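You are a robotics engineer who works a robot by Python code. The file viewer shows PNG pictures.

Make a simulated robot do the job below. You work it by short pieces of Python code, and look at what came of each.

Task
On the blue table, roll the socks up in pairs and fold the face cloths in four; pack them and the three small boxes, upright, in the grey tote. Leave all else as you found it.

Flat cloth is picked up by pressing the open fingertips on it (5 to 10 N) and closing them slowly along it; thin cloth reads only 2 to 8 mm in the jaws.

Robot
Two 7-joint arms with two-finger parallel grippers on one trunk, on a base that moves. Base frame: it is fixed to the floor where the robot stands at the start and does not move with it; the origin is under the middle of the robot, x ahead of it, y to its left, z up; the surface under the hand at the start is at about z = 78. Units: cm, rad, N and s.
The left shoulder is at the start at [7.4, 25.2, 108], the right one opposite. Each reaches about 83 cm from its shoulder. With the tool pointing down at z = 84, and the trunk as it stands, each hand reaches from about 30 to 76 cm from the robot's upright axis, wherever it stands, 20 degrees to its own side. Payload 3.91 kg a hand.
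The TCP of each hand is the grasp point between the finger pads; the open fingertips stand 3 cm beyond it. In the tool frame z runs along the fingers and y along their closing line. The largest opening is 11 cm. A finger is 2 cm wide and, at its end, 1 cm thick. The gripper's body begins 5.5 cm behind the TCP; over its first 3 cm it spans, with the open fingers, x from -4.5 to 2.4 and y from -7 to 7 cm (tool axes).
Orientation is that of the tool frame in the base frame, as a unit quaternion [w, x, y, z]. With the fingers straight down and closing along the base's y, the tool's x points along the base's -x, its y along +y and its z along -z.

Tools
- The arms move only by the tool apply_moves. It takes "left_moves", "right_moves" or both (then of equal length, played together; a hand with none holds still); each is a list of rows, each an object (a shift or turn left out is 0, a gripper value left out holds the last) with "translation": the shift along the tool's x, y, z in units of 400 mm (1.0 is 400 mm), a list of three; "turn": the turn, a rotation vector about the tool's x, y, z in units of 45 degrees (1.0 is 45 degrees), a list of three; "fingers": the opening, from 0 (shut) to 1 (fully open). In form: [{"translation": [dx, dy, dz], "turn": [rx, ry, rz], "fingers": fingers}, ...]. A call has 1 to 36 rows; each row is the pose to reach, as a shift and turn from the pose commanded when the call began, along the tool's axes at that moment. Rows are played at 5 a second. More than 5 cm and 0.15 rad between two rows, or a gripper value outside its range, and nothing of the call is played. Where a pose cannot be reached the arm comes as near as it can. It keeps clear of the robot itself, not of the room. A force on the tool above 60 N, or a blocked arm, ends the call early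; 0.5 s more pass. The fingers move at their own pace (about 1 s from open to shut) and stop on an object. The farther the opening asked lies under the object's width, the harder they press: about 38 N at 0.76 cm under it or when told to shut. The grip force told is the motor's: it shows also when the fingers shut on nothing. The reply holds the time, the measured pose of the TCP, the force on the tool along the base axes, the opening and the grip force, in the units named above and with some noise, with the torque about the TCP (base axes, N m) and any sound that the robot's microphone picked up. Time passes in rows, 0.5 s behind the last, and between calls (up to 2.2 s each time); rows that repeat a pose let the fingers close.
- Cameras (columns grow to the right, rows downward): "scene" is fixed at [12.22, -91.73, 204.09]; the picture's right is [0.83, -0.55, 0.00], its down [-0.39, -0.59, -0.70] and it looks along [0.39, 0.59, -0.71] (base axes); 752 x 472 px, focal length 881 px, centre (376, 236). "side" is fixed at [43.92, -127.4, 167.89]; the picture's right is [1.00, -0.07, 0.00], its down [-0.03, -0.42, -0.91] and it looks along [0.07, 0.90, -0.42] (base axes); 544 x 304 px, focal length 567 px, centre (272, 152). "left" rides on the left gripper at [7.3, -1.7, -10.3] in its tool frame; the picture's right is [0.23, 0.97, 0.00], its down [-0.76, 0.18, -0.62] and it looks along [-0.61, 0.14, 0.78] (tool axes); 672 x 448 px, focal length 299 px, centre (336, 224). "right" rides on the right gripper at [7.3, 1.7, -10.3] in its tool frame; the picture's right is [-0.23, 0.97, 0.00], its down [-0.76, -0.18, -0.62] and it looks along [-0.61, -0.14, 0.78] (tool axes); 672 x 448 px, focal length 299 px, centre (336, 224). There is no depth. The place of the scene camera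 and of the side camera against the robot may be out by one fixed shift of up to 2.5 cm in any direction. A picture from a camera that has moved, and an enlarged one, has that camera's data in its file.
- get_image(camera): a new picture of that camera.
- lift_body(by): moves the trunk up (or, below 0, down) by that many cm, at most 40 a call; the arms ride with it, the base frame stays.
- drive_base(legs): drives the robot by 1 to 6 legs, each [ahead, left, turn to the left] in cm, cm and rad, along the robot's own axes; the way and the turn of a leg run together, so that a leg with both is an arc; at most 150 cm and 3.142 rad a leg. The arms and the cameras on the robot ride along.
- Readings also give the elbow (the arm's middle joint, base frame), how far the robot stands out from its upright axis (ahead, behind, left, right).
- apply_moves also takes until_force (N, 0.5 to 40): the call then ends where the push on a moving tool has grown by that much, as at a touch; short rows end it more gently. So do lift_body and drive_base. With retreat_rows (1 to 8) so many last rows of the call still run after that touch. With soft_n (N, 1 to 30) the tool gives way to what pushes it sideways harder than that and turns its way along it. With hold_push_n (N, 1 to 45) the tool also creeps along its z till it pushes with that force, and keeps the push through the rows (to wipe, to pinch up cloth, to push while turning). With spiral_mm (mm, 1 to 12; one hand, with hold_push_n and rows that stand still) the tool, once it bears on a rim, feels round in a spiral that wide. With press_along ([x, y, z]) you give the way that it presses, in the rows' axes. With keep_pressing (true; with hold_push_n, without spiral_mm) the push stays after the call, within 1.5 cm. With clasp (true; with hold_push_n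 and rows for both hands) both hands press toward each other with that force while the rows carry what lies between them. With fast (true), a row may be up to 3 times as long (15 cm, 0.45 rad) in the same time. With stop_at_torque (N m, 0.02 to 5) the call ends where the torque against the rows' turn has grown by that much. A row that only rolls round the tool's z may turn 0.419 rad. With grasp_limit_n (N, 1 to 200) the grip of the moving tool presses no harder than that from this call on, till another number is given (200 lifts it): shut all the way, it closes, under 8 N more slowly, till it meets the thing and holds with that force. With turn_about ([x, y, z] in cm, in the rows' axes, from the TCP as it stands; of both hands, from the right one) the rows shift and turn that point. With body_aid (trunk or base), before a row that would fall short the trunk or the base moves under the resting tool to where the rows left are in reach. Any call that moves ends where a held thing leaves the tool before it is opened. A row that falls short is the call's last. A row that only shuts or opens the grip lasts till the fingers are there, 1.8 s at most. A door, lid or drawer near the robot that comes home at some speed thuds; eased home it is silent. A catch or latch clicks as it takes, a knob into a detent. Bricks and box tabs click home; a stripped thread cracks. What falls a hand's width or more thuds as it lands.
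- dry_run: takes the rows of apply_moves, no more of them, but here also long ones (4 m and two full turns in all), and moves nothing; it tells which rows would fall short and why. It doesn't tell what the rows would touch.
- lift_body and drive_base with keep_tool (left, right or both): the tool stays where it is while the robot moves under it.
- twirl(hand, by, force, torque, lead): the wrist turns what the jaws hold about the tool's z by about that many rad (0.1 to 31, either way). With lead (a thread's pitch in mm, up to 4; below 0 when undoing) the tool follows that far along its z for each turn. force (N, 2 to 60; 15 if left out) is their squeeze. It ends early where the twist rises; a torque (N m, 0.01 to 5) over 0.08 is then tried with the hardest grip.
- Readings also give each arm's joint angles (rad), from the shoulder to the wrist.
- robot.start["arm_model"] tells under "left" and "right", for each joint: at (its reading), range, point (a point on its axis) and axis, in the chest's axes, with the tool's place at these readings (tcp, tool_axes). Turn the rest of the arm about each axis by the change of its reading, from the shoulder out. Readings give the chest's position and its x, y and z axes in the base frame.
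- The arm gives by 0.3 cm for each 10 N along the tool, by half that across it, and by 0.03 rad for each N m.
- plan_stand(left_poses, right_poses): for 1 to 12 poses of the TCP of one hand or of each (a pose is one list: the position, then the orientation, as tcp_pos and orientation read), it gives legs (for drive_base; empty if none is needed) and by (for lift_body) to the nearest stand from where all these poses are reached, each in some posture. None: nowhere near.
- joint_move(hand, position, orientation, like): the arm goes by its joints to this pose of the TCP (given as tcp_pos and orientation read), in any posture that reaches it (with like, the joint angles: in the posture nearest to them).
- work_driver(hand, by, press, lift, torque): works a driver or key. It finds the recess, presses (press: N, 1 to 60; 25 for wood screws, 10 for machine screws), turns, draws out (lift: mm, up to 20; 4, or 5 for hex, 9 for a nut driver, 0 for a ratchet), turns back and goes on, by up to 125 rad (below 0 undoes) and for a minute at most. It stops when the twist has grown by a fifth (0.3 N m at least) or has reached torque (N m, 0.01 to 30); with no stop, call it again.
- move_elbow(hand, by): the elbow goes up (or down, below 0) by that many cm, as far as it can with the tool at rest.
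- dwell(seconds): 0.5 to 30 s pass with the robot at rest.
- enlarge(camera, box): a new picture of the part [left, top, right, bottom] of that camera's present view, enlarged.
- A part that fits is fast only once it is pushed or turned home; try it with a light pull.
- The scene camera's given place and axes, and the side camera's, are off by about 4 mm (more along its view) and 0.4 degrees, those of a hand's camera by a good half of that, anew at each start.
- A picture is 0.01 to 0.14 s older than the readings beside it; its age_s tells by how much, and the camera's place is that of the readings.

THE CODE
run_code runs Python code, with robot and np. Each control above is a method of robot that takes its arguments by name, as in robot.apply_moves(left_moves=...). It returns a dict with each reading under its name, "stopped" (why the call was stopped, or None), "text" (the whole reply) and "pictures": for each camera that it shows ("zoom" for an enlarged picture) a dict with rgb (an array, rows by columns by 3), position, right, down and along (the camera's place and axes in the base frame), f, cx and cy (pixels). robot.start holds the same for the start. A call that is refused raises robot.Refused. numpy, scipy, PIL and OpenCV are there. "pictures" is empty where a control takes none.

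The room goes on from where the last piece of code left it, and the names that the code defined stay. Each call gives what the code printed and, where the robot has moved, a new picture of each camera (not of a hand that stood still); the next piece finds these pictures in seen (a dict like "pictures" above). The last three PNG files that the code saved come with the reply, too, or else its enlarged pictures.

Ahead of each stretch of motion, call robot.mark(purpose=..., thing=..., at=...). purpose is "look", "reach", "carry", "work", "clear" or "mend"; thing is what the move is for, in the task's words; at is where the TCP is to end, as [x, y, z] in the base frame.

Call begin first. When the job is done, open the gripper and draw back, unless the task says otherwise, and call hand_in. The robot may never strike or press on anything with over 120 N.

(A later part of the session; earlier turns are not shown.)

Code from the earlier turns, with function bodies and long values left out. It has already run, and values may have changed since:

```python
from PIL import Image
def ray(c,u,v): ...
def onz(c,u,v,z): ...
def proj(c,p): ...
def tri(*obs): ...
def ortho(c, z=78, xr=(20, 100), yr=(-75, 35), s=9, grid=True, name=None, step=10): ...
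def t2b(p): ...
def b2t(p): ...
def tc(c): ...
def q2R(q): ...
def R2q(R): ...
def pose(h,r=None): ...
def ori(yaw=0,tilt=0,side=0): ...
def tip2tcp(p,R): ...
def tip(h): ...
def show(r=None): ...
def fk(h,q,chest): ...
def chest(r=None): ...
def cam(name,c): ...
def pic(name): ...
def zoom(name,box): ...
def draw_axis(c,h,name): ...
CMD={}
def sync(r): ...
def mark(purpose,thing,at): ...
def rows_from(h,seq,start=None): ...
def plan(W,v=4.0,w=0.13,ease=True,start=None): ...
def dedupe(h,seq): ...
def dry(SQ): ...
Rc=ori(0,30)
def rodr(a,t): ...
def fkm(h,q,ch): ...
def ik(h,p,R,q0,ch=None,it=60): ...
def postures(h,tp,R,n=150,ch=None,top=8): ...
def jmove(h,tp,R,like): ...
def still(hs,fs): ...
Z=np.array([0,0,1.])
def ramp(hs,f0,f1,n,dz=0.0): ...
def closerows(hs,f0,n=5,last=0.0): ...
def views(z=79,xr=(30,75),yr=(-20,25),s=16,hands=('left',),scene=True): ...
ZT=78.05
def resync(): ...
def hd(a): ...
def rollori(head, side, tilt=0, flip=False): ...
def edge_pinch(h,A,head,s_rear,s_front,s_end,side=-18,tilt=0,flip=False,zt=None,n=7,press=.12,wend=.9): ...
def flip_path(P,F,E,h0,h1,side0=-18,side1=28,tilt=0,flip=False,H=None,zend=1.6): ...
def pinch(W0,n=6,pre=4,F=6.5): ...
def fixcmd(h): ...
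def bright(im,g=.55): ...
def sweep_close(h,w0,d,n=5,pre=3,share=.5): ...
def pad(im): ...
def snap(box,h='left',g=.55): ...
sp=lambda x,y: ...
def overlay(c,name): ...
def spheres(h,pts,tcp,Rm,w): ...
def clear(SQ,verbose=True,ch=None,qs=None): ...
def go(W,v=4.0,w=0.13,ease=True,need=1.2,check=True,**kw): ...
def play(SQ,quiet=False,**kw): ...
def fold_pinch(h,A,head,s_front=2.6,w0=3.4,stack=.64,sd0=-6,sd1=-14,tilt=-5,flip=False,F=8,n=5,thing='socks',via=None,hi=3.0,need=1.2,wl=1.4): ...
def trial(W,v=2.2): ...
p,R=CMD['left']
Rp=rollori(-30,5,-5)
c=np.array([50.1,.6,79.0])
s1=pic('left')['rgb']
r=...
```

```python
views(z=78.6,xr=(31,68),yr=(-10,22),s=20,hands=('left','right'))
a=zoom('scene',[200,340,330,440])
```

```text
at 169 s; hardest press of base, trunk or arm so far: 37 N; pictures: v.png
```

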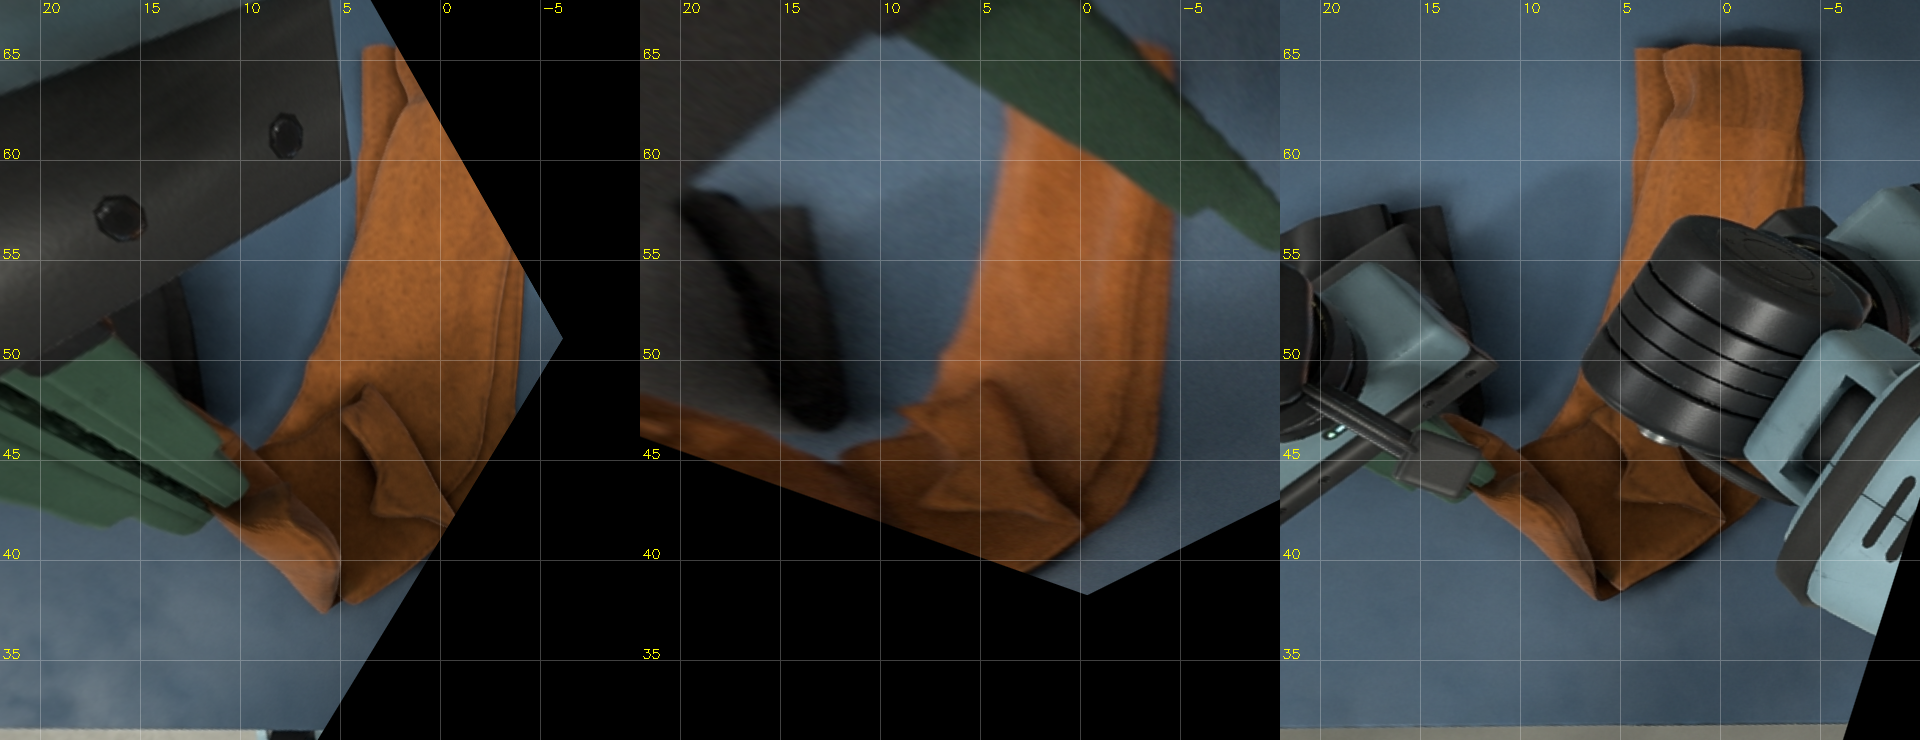

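```python
resync()
E=np.array([36.3,17.2,ZT+.75]);R1=rollori(-60,-14,-12)
r=go({'left':[([39.5,12.3,84.8],rollori(-55,2,-9),0),(E+[.5,-.8,2.2],R1,0),(E,R1,0)]},v=2.2)
s1=pic('left')['rgb']
r=go({'left':[(E+[0,0,.25],R1,1.6),(E+[-.3,.5,2.5],R1,2.4),([41.5,8,84.2],rollori(-56,0,-6),3.0)]},v=2.6)
views(z=78.8,xr=(31,56),yr=(-6,22),s=24,hands=('left',))
Image.fromarray(np.hstack([s1,pic('right')['rgb']])).save('b.png')
```

```text
t 171.3 stopped None
left tip [36.34 17.24 78.77] w 0.21 gf 38.1 F [ 0.1 -0.4  0. ] elb [ 39.  54. 108.] q [ 2.18  0.69 -1.95  2.38 -1.77  0.99 -0.94]
t 173.3 stopped None
left tip [41.55  7.97 84.23] w 3.01 gf 0.0 F [-0.2  0.  -0.3] elb [ 44.  39. 113.] q [ 2.31  0.23 -1.81  1.95 -1.38  1.25 -0.88]
at 173 s; hardest press of base, trunk or arm so far: 37 N; pictures: scene, left, side, v.png, b.png
```

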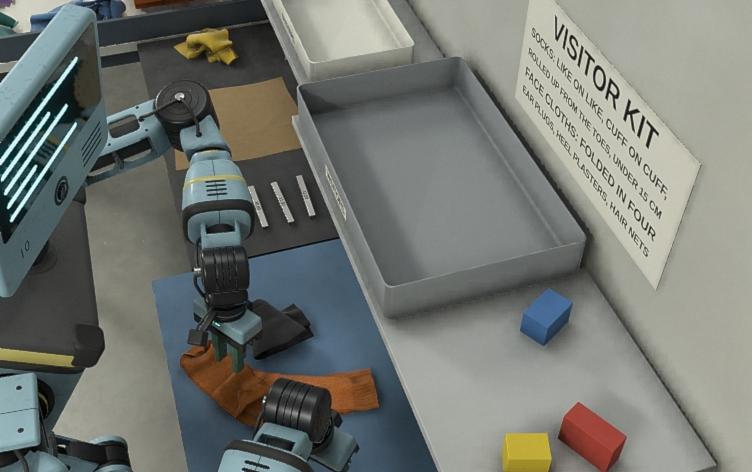

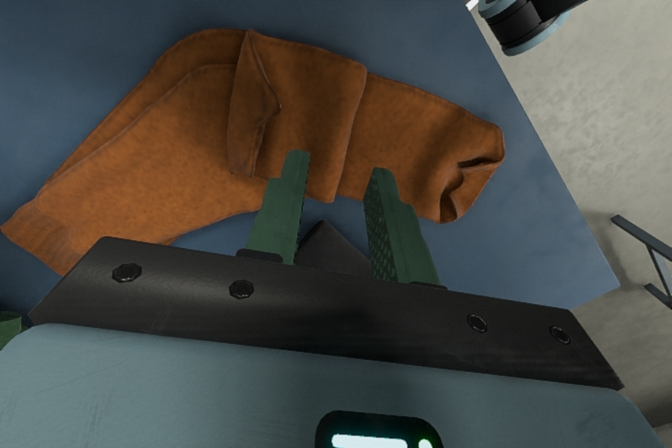

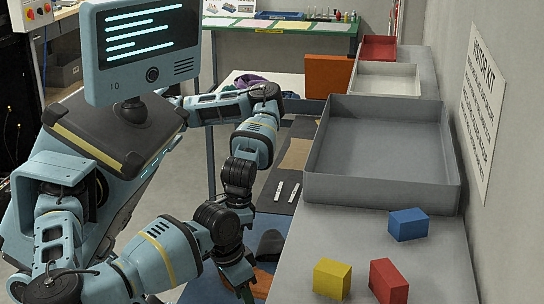

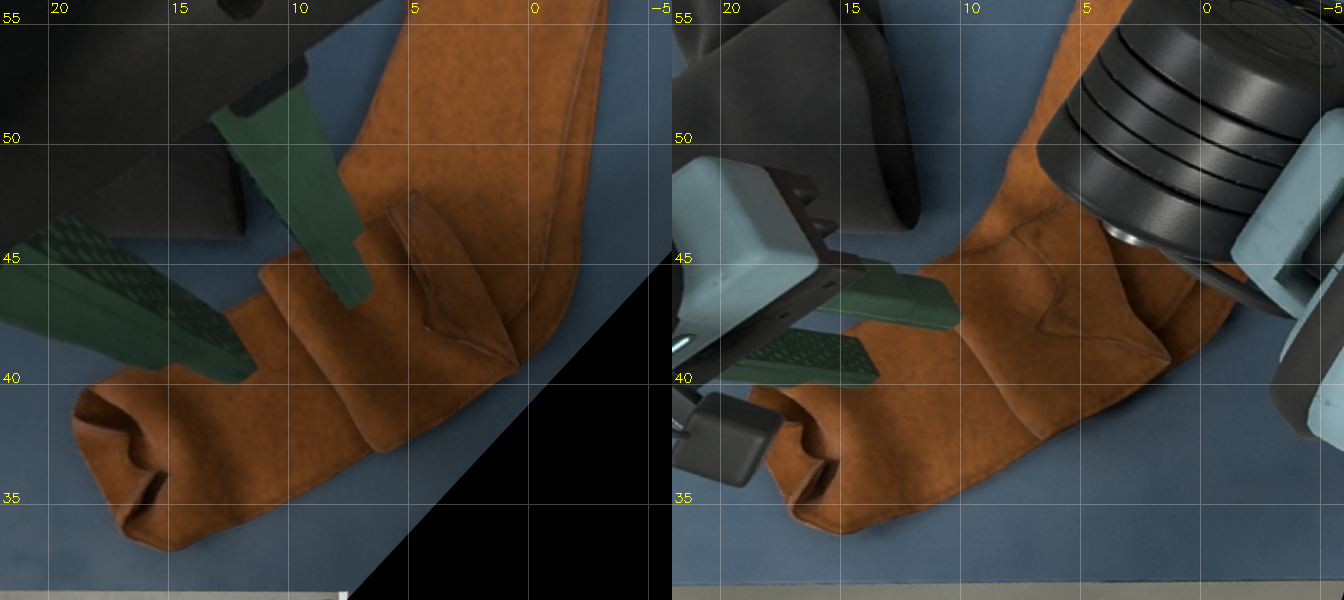

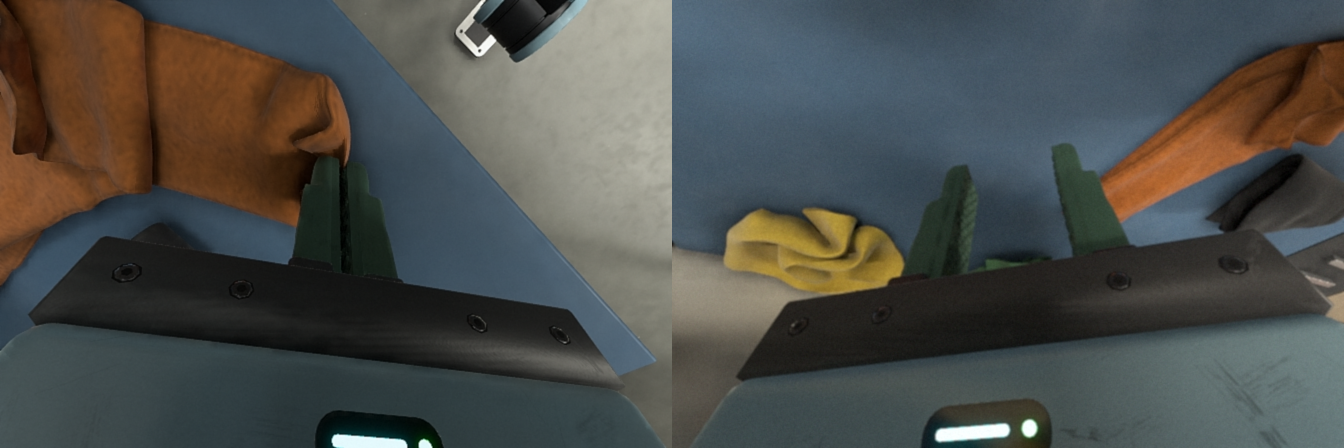

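```python
resync()
e=hd(-60);A=np.array([41.2,8.4,0]);Rp=rollori(-60,-8,-6)
cc=lambda s0,s1,z:A+e*(s0+s1)/2+Z*(ZT+z)
r=go({'left':[(cc(1.8,7.2,4.2),Rp,5.4),(cc(1.8,7.2,1.35),Rp,5.4)]},v=2.4)
s1=pic('left')['rgb']
seq=[(tip2tcp(cc(s0,7.2-k*.12,1.35-.06*k),Rp),Rp,7.2-k*.12-s0) for k,s0 in enumerate([2.6,3.4,4.2,5.0])]
p=tip2tcp(cc(6.2,6.6,1.1),Rp);seq+=[(p,Rp,0),(p+.1*e,Rp,0),(p,Rp,0)]
r=play({'left':seq})
Image.fromarray(np.hstack([s1,pic('left')['rgb']])).save('b.png')
```

```text
t 174.6 stopped None
left tip [43.47  4.53 79.42] w 5.42 gf 0.0 F [0.  0.  0.9] elb [ 45.  38. 110.] q [ 2.2   0.18 -1.86  1.89 -1.58  1.12 -0.92]
t 176.2 stopped None
left tip [44.43  2.92 79.16] w 0.66 gf 30.4 F [-0.5 -0.2  1. ] elb [ 45.  36. 109.] q [ 2.19  0.14 -1.85  1.81 -1.56  1.12 -0.96]
at 176 s; hardest press of base, trunk or arm so far: 37 N; pictures: scene, left, side, b.png
```

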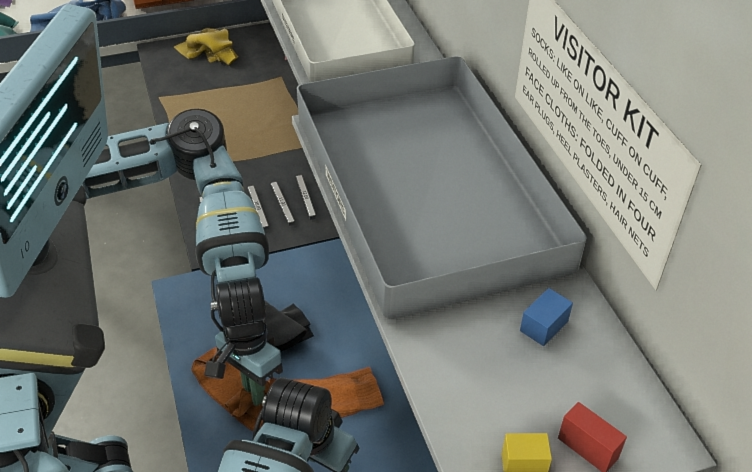

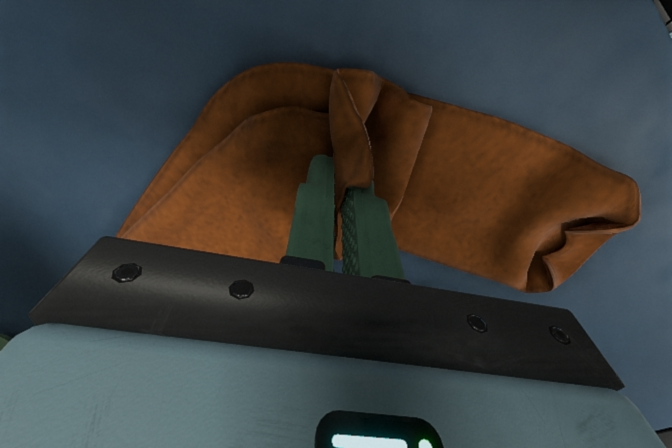

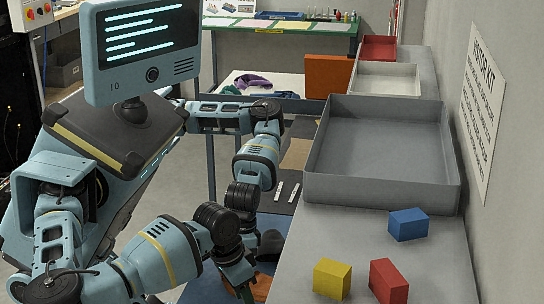

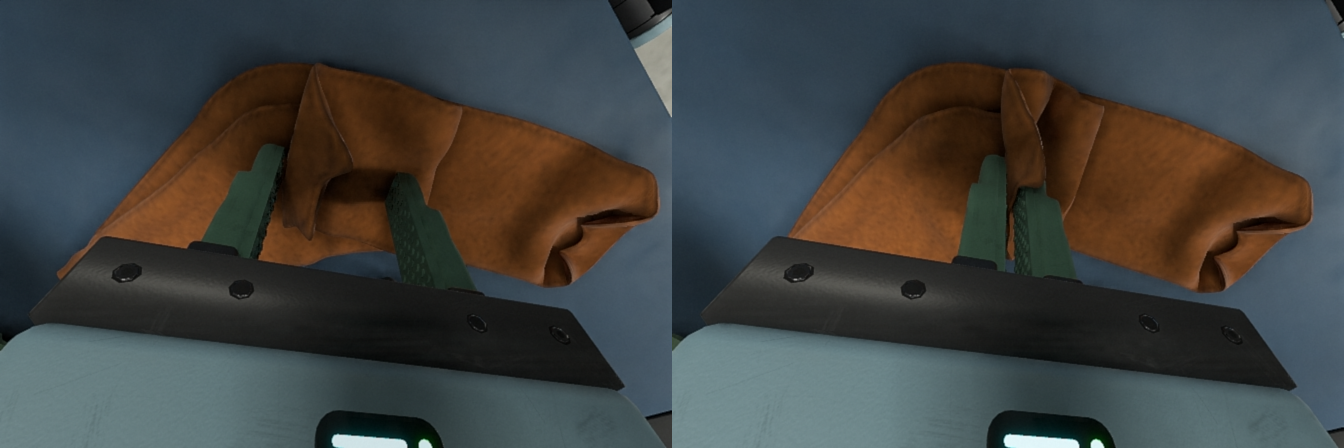

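```python
resync()
P=tip('left');E=A+e*(-.6)+Z*(ZT+1.0);R1=rollori(-60,-20,-8)
r=go({'left':[(P-1*e+2*Z,rollori(-60,-10,-6),0),(P-4*e+2.8*Z,rollori(-60,-15,-7),0),(E,R1,0)]},v=1.8)
s1=pic('left')['rgb']
r=go({'left':[(E+.2*Z-.4*e,R1,1.8),(E-1.6*e+3.3*Z,R1,2.4),(E-5*e+4.2*Z,rollori(-60,-8,-8),3.6)]},v=2.2)
views(z=79,xr=(31,56),yr=(-6,22),s=24,hands=('left',))
Image.fromarray(np.hstack([s1,snap([170,330,290,430],g=1)])).save('b.png')
```

```text
t 178.1 stopped None
left tip [40.9   8.88 79.19] w 0.63 gf 29.3 F [-0.3 -1.2  6.3] elb [ 43.  46. 109.] q [ 2.18  0.44 -1.91  2.21 -1.87  0.94 -0.8 ]
t 179.6 stopped None
left tip [38.3  13.27 83.19] w 3.71 gf 0.1 F [ 0.1 -0.3  0.3] elb [ 42.  47. 113.] q [ 2.31  0.47 -1.87  2.26 -1.56  1.1  -0.87]
at 180 s; hardest press of base, trunk or arm so far: 37 N; pictures: scene, left, side, v.png, b.png
```

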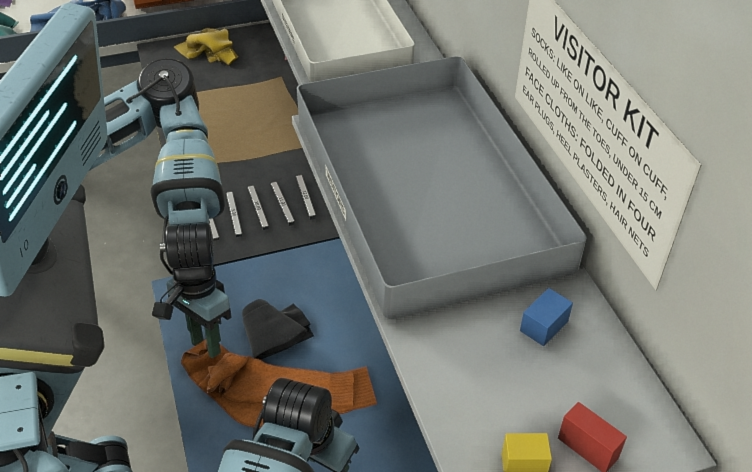

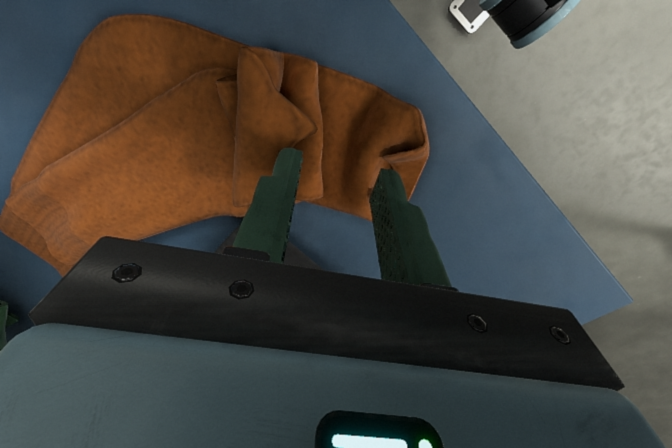

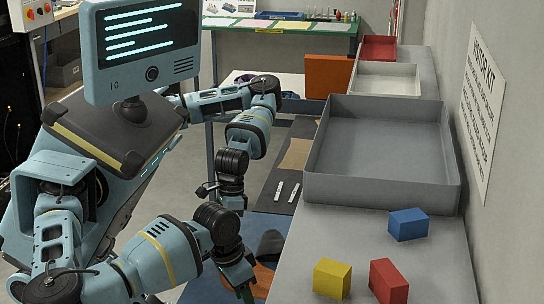

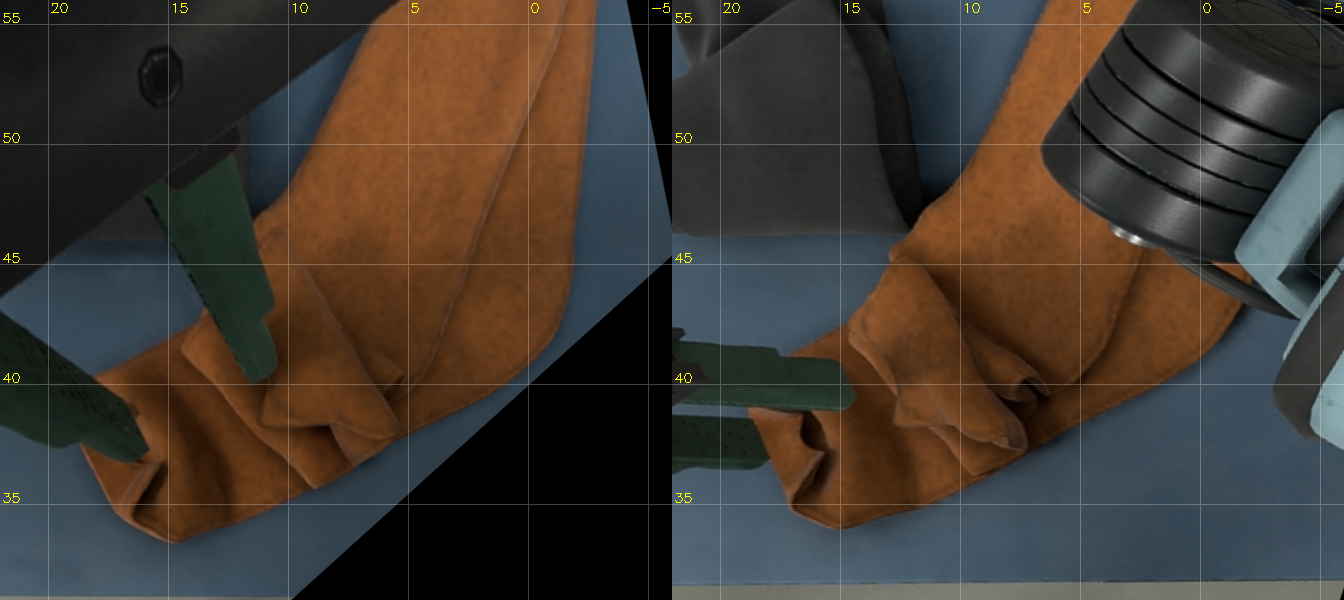

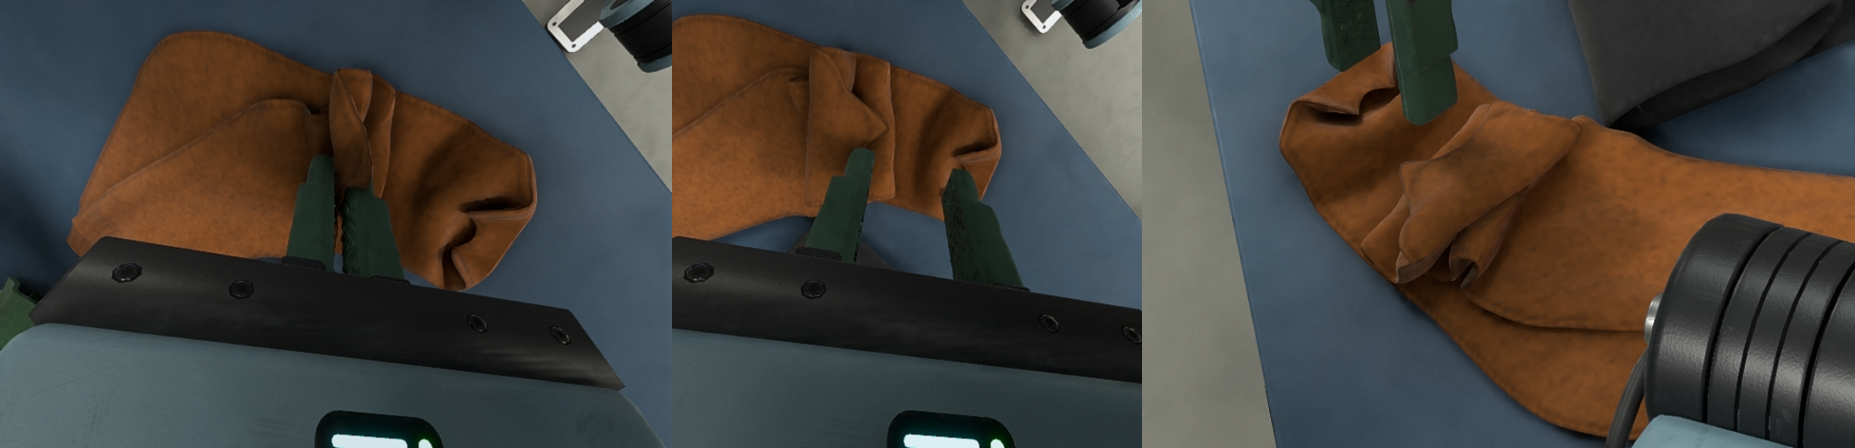

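```python
resync()
Rp=rollori(-25,0,-6);c=np.array([46.3,5.6,78.72])
mark('mend','orange socks',c+[1,-3.6,3])
r=go({'left':[([43,8.5,83],rollori(-38,-2,-7),3),(c+2*Z,Rp,2.7),(c,Rp,2.7)]},v=2.6)
r=pinch({'left':2.7},n=4,pre=3,F=5.5);fixcmd('left')
s1=pic('left')['rgb']
P=tip('left')
if r['left_grip_width']>.12:
    r=go({'left':[(P+[.1,-.3,2],Rp,0),(P+[.9,-2.8,2.4],rollori(-22,0,-6),0),(P+[1.1,-3.8,.2],rollori(-20,0,-6),0)]},v=1.6)
views(z=78.6,xr=(31,68),yr=(-10,22),s=18,hands=('left','right'))
Image.fromarray(s1).save('b.png')
```

```text
t 182.0 stopped None
left tip [46.37  5.59 78.71] w 2.69 gf 0.0 F [-0.2 -0.2  0.3] elb [ 45.  37. 110.] q [ 2.23  0.15 -1.91  1.76 -1.47  1.14 -0.44]
t 185.3 stopped None
left tip [46.38  5.51 78.45] w 0.21 gf 23.8 F [-0.   0.4  5.1] elb [ 45.  37. 110.] q [ 2.22  0.15 -1.91  1.75 -1.47  1.14 -0.44]
t 187.4 stopped None
left tip [47.45  1.73 78.63] w 0.21 gf 23.9 F [-0.1  0.2  2.7] elb [ 45.  33. 110.] q [ 2.21  0.04 -1.88  1.62 -1.46  1.16 -0.38]
at 187 s; hardest press of base, trunk or arm so far: 37 N; pictures: scene, left, side, v.png, b.png
```

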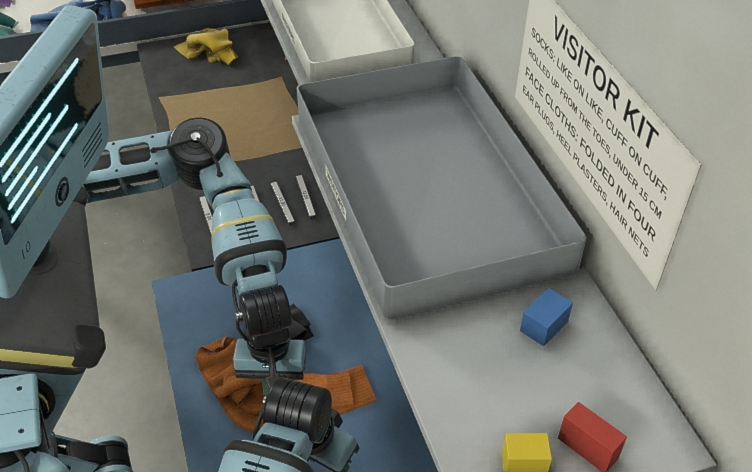

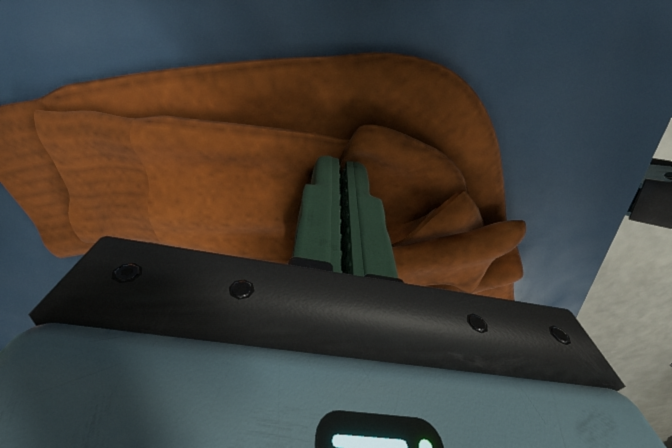

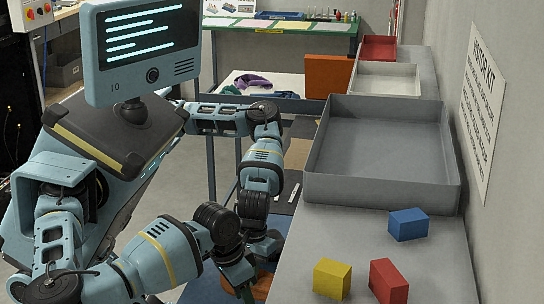

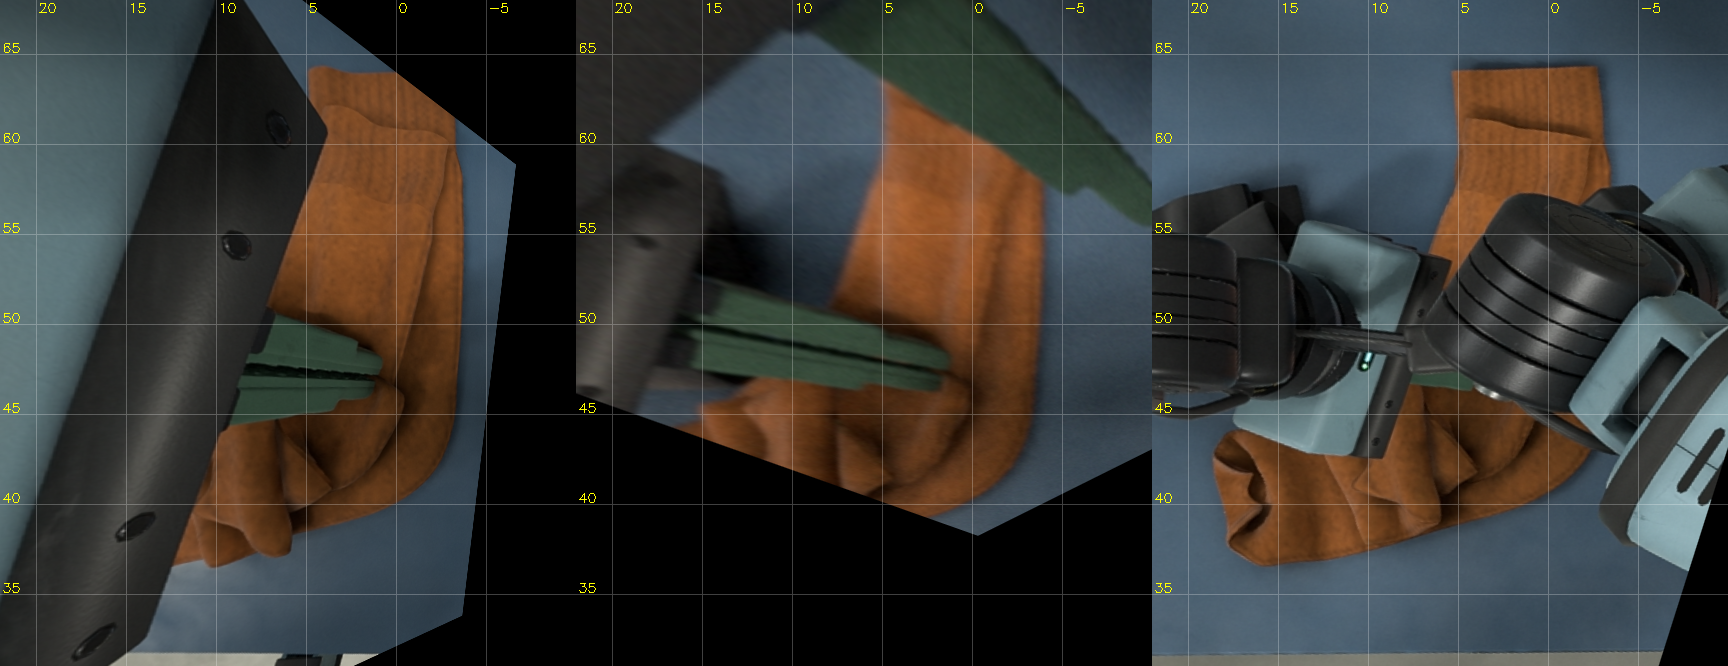

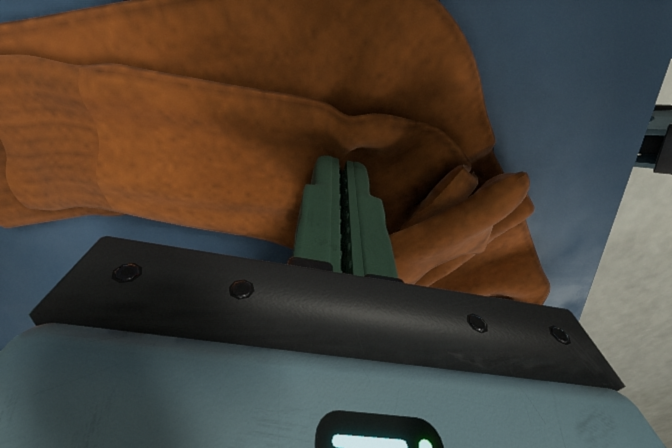

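```python
P=tip('left');Rq=rollori(-20,0,-6)
r=go({'left':[(P+[.3,-.5,1.1],Rq,0),(P+[1.2,-2.0,.35],Rq,0)]},v=1.4,quiet=True)
P=P+[1.2,-2.0,.35]
Rl=rollori(-68,0,-8);gR=np.array([59.7,.6,79.05])
W={'left':[(P+[0,0,.3],Rq,2.0),(P+[-.5,1.5,4],rollori(-28,0,-6),2.6),([42,11.5,84.5],rollori(-55,0,-8),3.4),([40.2,15.5,84],Rl,3.6),([40.2,15.7,84],Rl,3.6)],
   'right':[([52.2,-18.8,90],None,3),([53.5,-17,89.5],ori(35,18),3),([57,-8,86],ori(15,26),3),(gR+[-.8,-.3,2],ori(2,30),3),(gR,ori(2,30),3)]}
mark('mend','orange socks',tip2tcp(gR,Rc))
r=go(W,v=3)
views(z=78.6,xr=(31,68),yr=(-10,22),s=18,hands=('left','right'))
```

```text
t 191.5 stopped None
left tip [40.12 15.74 83.87] w 3.67 gf 0.0 F [-0.  -0.2  0. ] elb [ 42.  47. 112.] q [ 2.29  0.47 -1.82  2.13 -1.4   1.29 -1.14]
right tip [59.71  0.64 79.01] w 2.97 gf 0.0 F [ 0.6 -0.2  0. ] elb [ 40. -29.  99.] q [ 1.81  0.51 -1.51  1.91 -2.36  1.47 -1.76]
at 192 s; hardest press of base, trunk or arm so far: 37 N; pictures: scene, right, left, side, v.png
```

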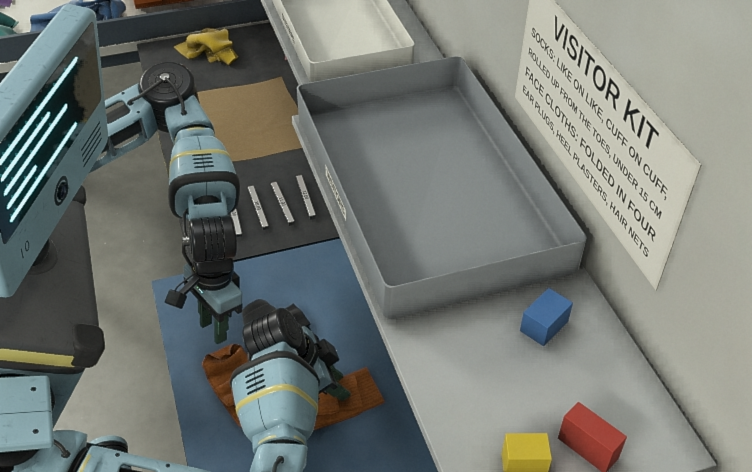

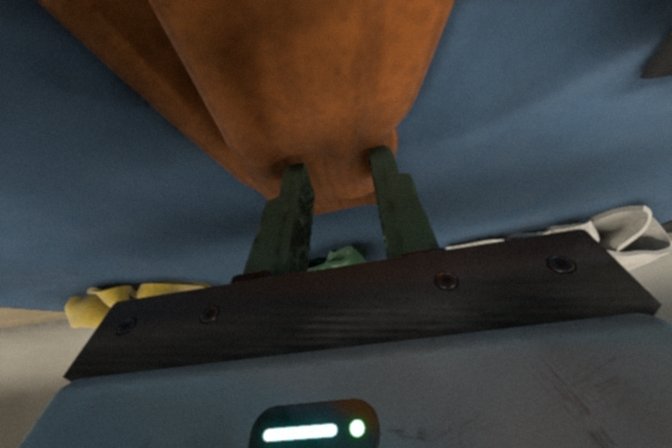

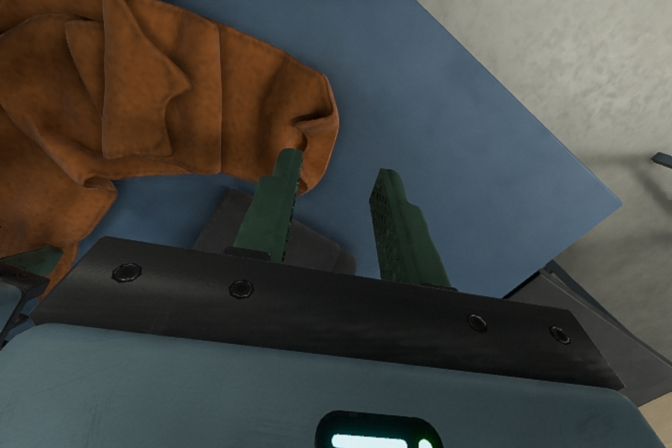

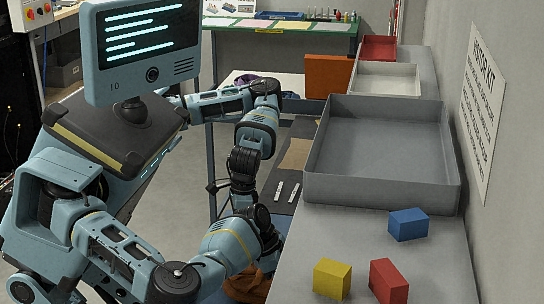

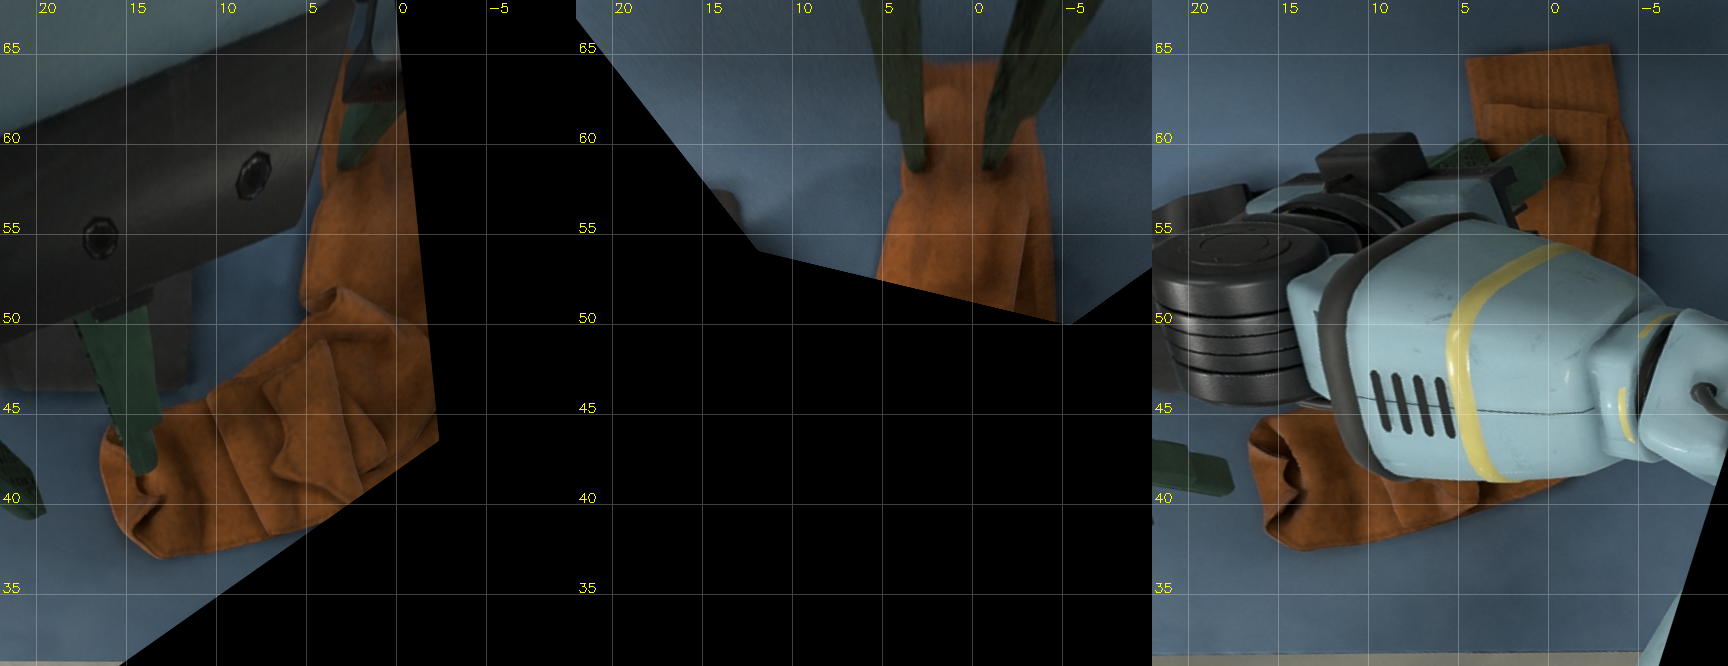

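```python
resync()
r=pinch({'right':3.0},n=4,pre=3,F=5.5);fixcmd('right')
P=tip('right');R2=ori(2,30)
if r['right_grip_width']>.12:
    r=go({'right':[(P+[.5,0,1.2],R2,0),(P+[2.8,-.2,1.2],R2,0),(P+[3.3,-.3,.15],R2,0)]},v=1.4)
views(z=78.6,xr=(31,68),yr=(-10,22),s=18,hands=('left','right'))
```

```text
t 194.6 stopped None
right tip [60.14  0.62 78.72] w 0.45 gf 29.6 F [-0.1 -0.1  5.6] elb [ 40. -29.  99.] q [ 1.81  0.51 -1.52  1.9  -2.38  1.46 -1.76]
t 196.0 stopped None
right tip [63.48  0.3  78.77] w 0.45 gf 29.6 F [-0.3 -0.2  2.4] elb [ 41. -29.  99.] q [ 1.83  0.48 -1.5   1.78 -2.34  1.4  -1.84]
at 196 s; hardest press of base, trunk or arm so far: 37 N; pictures: scene, right, side, v.png
```

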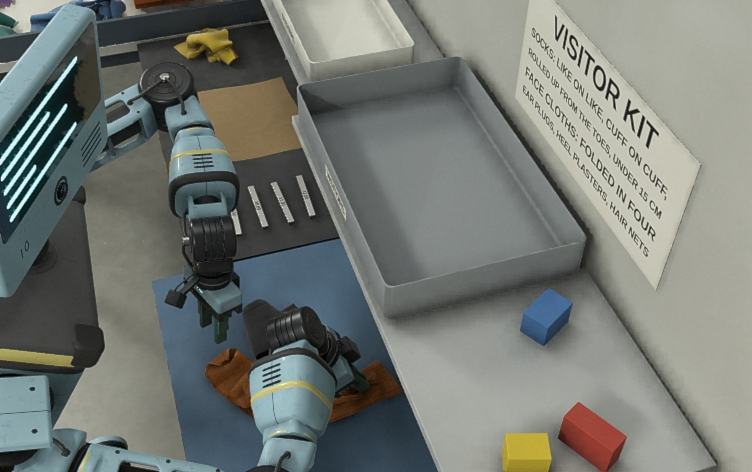

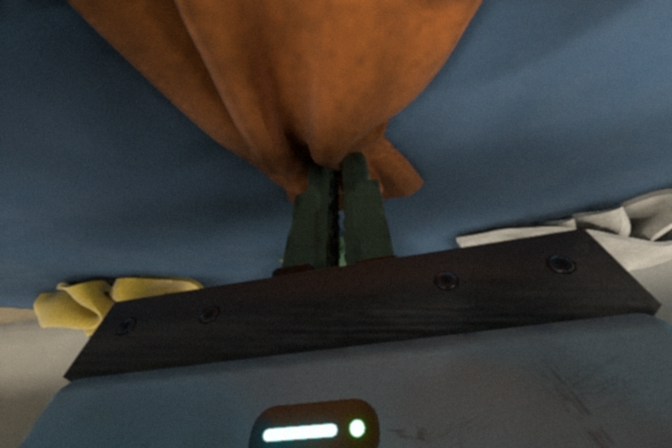

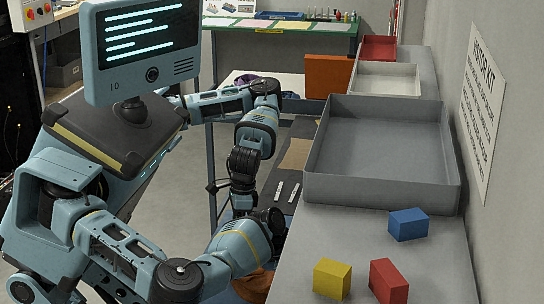

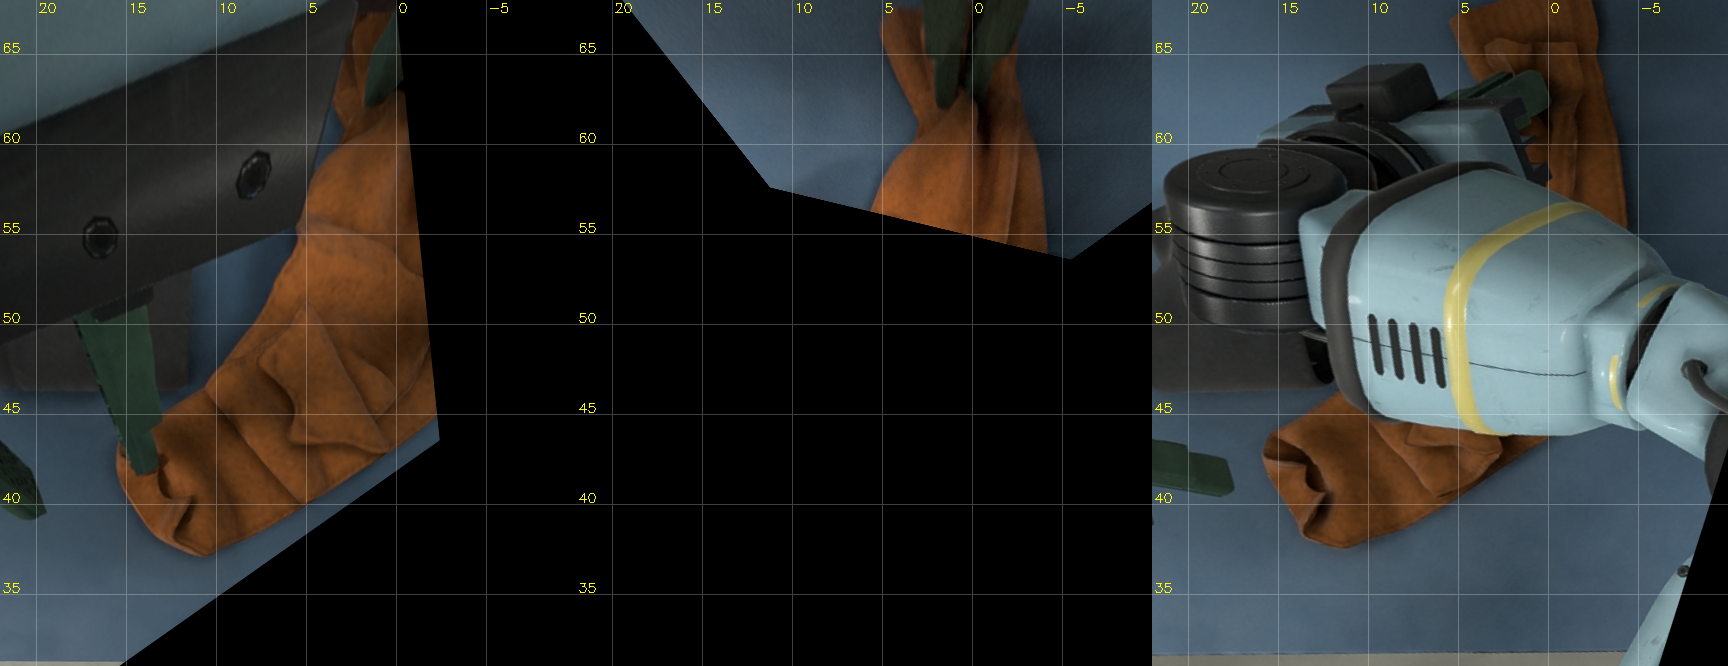

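```python
P=tip('right');Rr=ori(-88,-25);cR=np.array([64.3,-.1,79.0])
e=hd(-52);N=np.array([39.7,13.7,0]);Rl=rollori(-52,-3,-8);cL=N+1.2*e+Z*78.62
W={'right':[(P,R2,3.0),(P+[0,0,2.3],ori(-8,27),3.0),(cR+[0,0,2.4],ori(-50,0),2.8),(cR+[0,0,1.6],Rr,2.8),(cR,Rr,2.8)],
   'left':[(None,None,None),([40.2,15.2,83.5],None,3.8),(cL+3.8*Z,Rl,3.9),(cL+2.2*Z,Rl,3.9),(cL,Rl,3.9)]}
r=go(W,v=2.4,w=.14)
views(z=78.6,xr=(31,72),yr=(-10,22),s=17,hands=('left','right'))
```

```text
t 205.0 stopped None
right tip [64.29 -0.11 78.92] w 2.76 gf 0.1 F [-0.1 -0.   2.4] elb [ 40. -27.  94.] q [ 1.62  0.43 -0.99  1.32 -1.76  1.49 -0.88]
left tip [40.47 12.8  78.61] w 3.95 gf 0.0 F [ 0.2 -0.3  0.3] elb [ 43.  45. 109.] q [ 2.21  0.4  -1.89  2.11 -1.58  1.15 -0.79]
at 205 s; hardest press of base, trunk or arm so far: 37 N; pictures: scene, right, left, side, v.png
```

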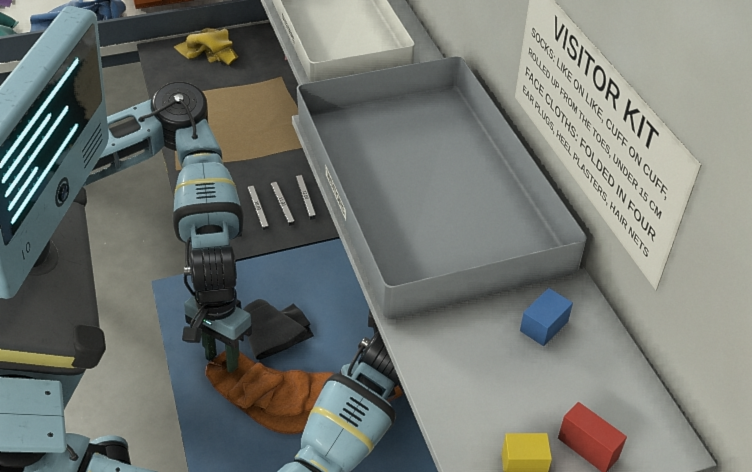

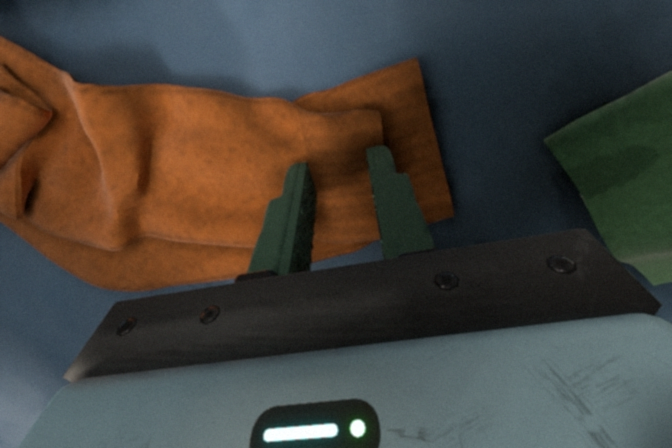

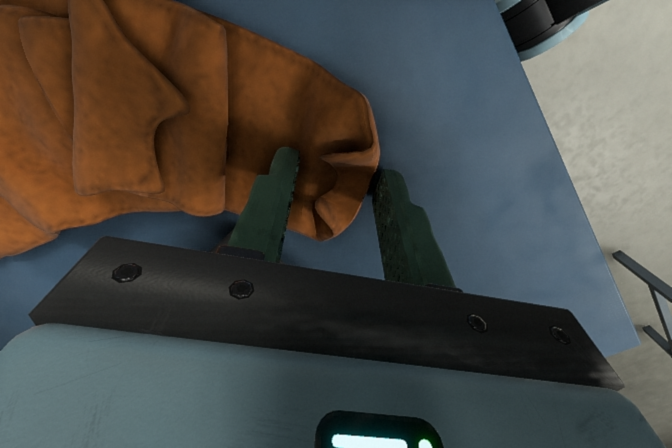

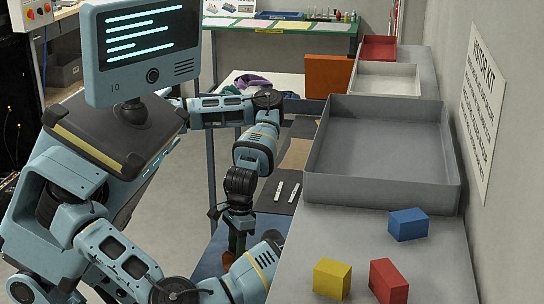

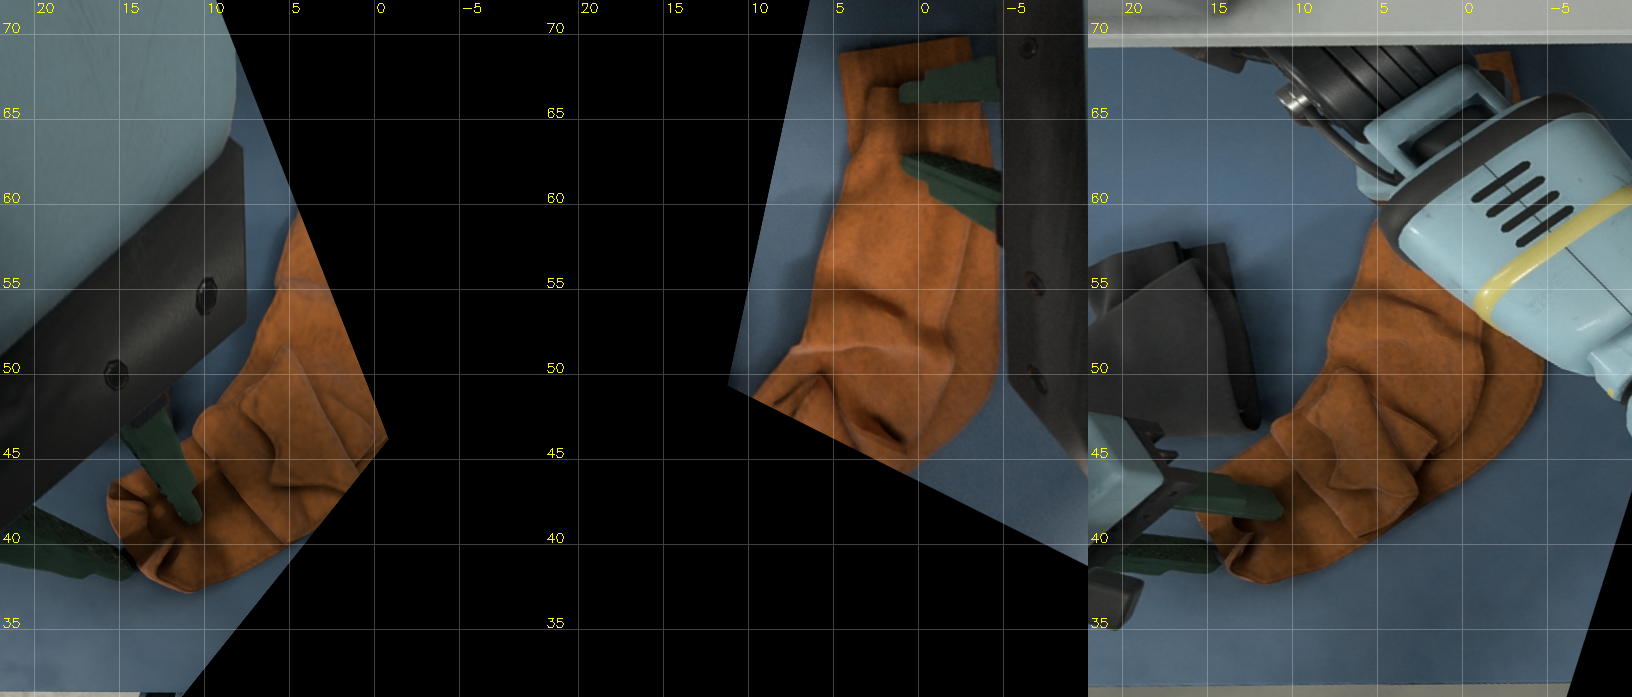

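```python
r=pinch({'right':2.8,'left':3.9},n=4,pre=2,F=5);fixcmd('right');fixcmd('left')
P=tip('right');s1=np.hstack([pic('left')['rgb'],pic('right')['rgb']]);Image.fromarray(s1).save('b.png')
if .12<r['right_grip_width']<.4:
    r=go({'right':[(P+[.4,0,1.3],Rr,0),(P+[2.3,-.4,1.3],Rr,0),(P+[2.7,-.5,.4],Rr,0)]},v=1.4)
views(z=78.6,xr=(31,72),yr=(-10,22),s=17,hands=('left','right'))
```

```text
t 208.0 stopped None
right tip [6.428e+01 2.000e-02 7.887e+01] w 0.45 gf 33.5 F [-0.5 -0.7  5.1] elb [ 40. -27.  94.] q [ 1.62  0.43 -1.    1.32 -1.77  1.48 -0.88]
left tip [40.43 12.66 78.34] w 0.38 gf 37.7 F [ 0.3 -0.1  4.7] elb [ 43.  45. 109.] q [ 2.2   0.4  -1.89  2.11 -1.6   1.15 -0.79]
at 208 s; hardest press of base, trunk or arm so far: 37 N; pictures: scene, right, left, side, b.png, v.png
```

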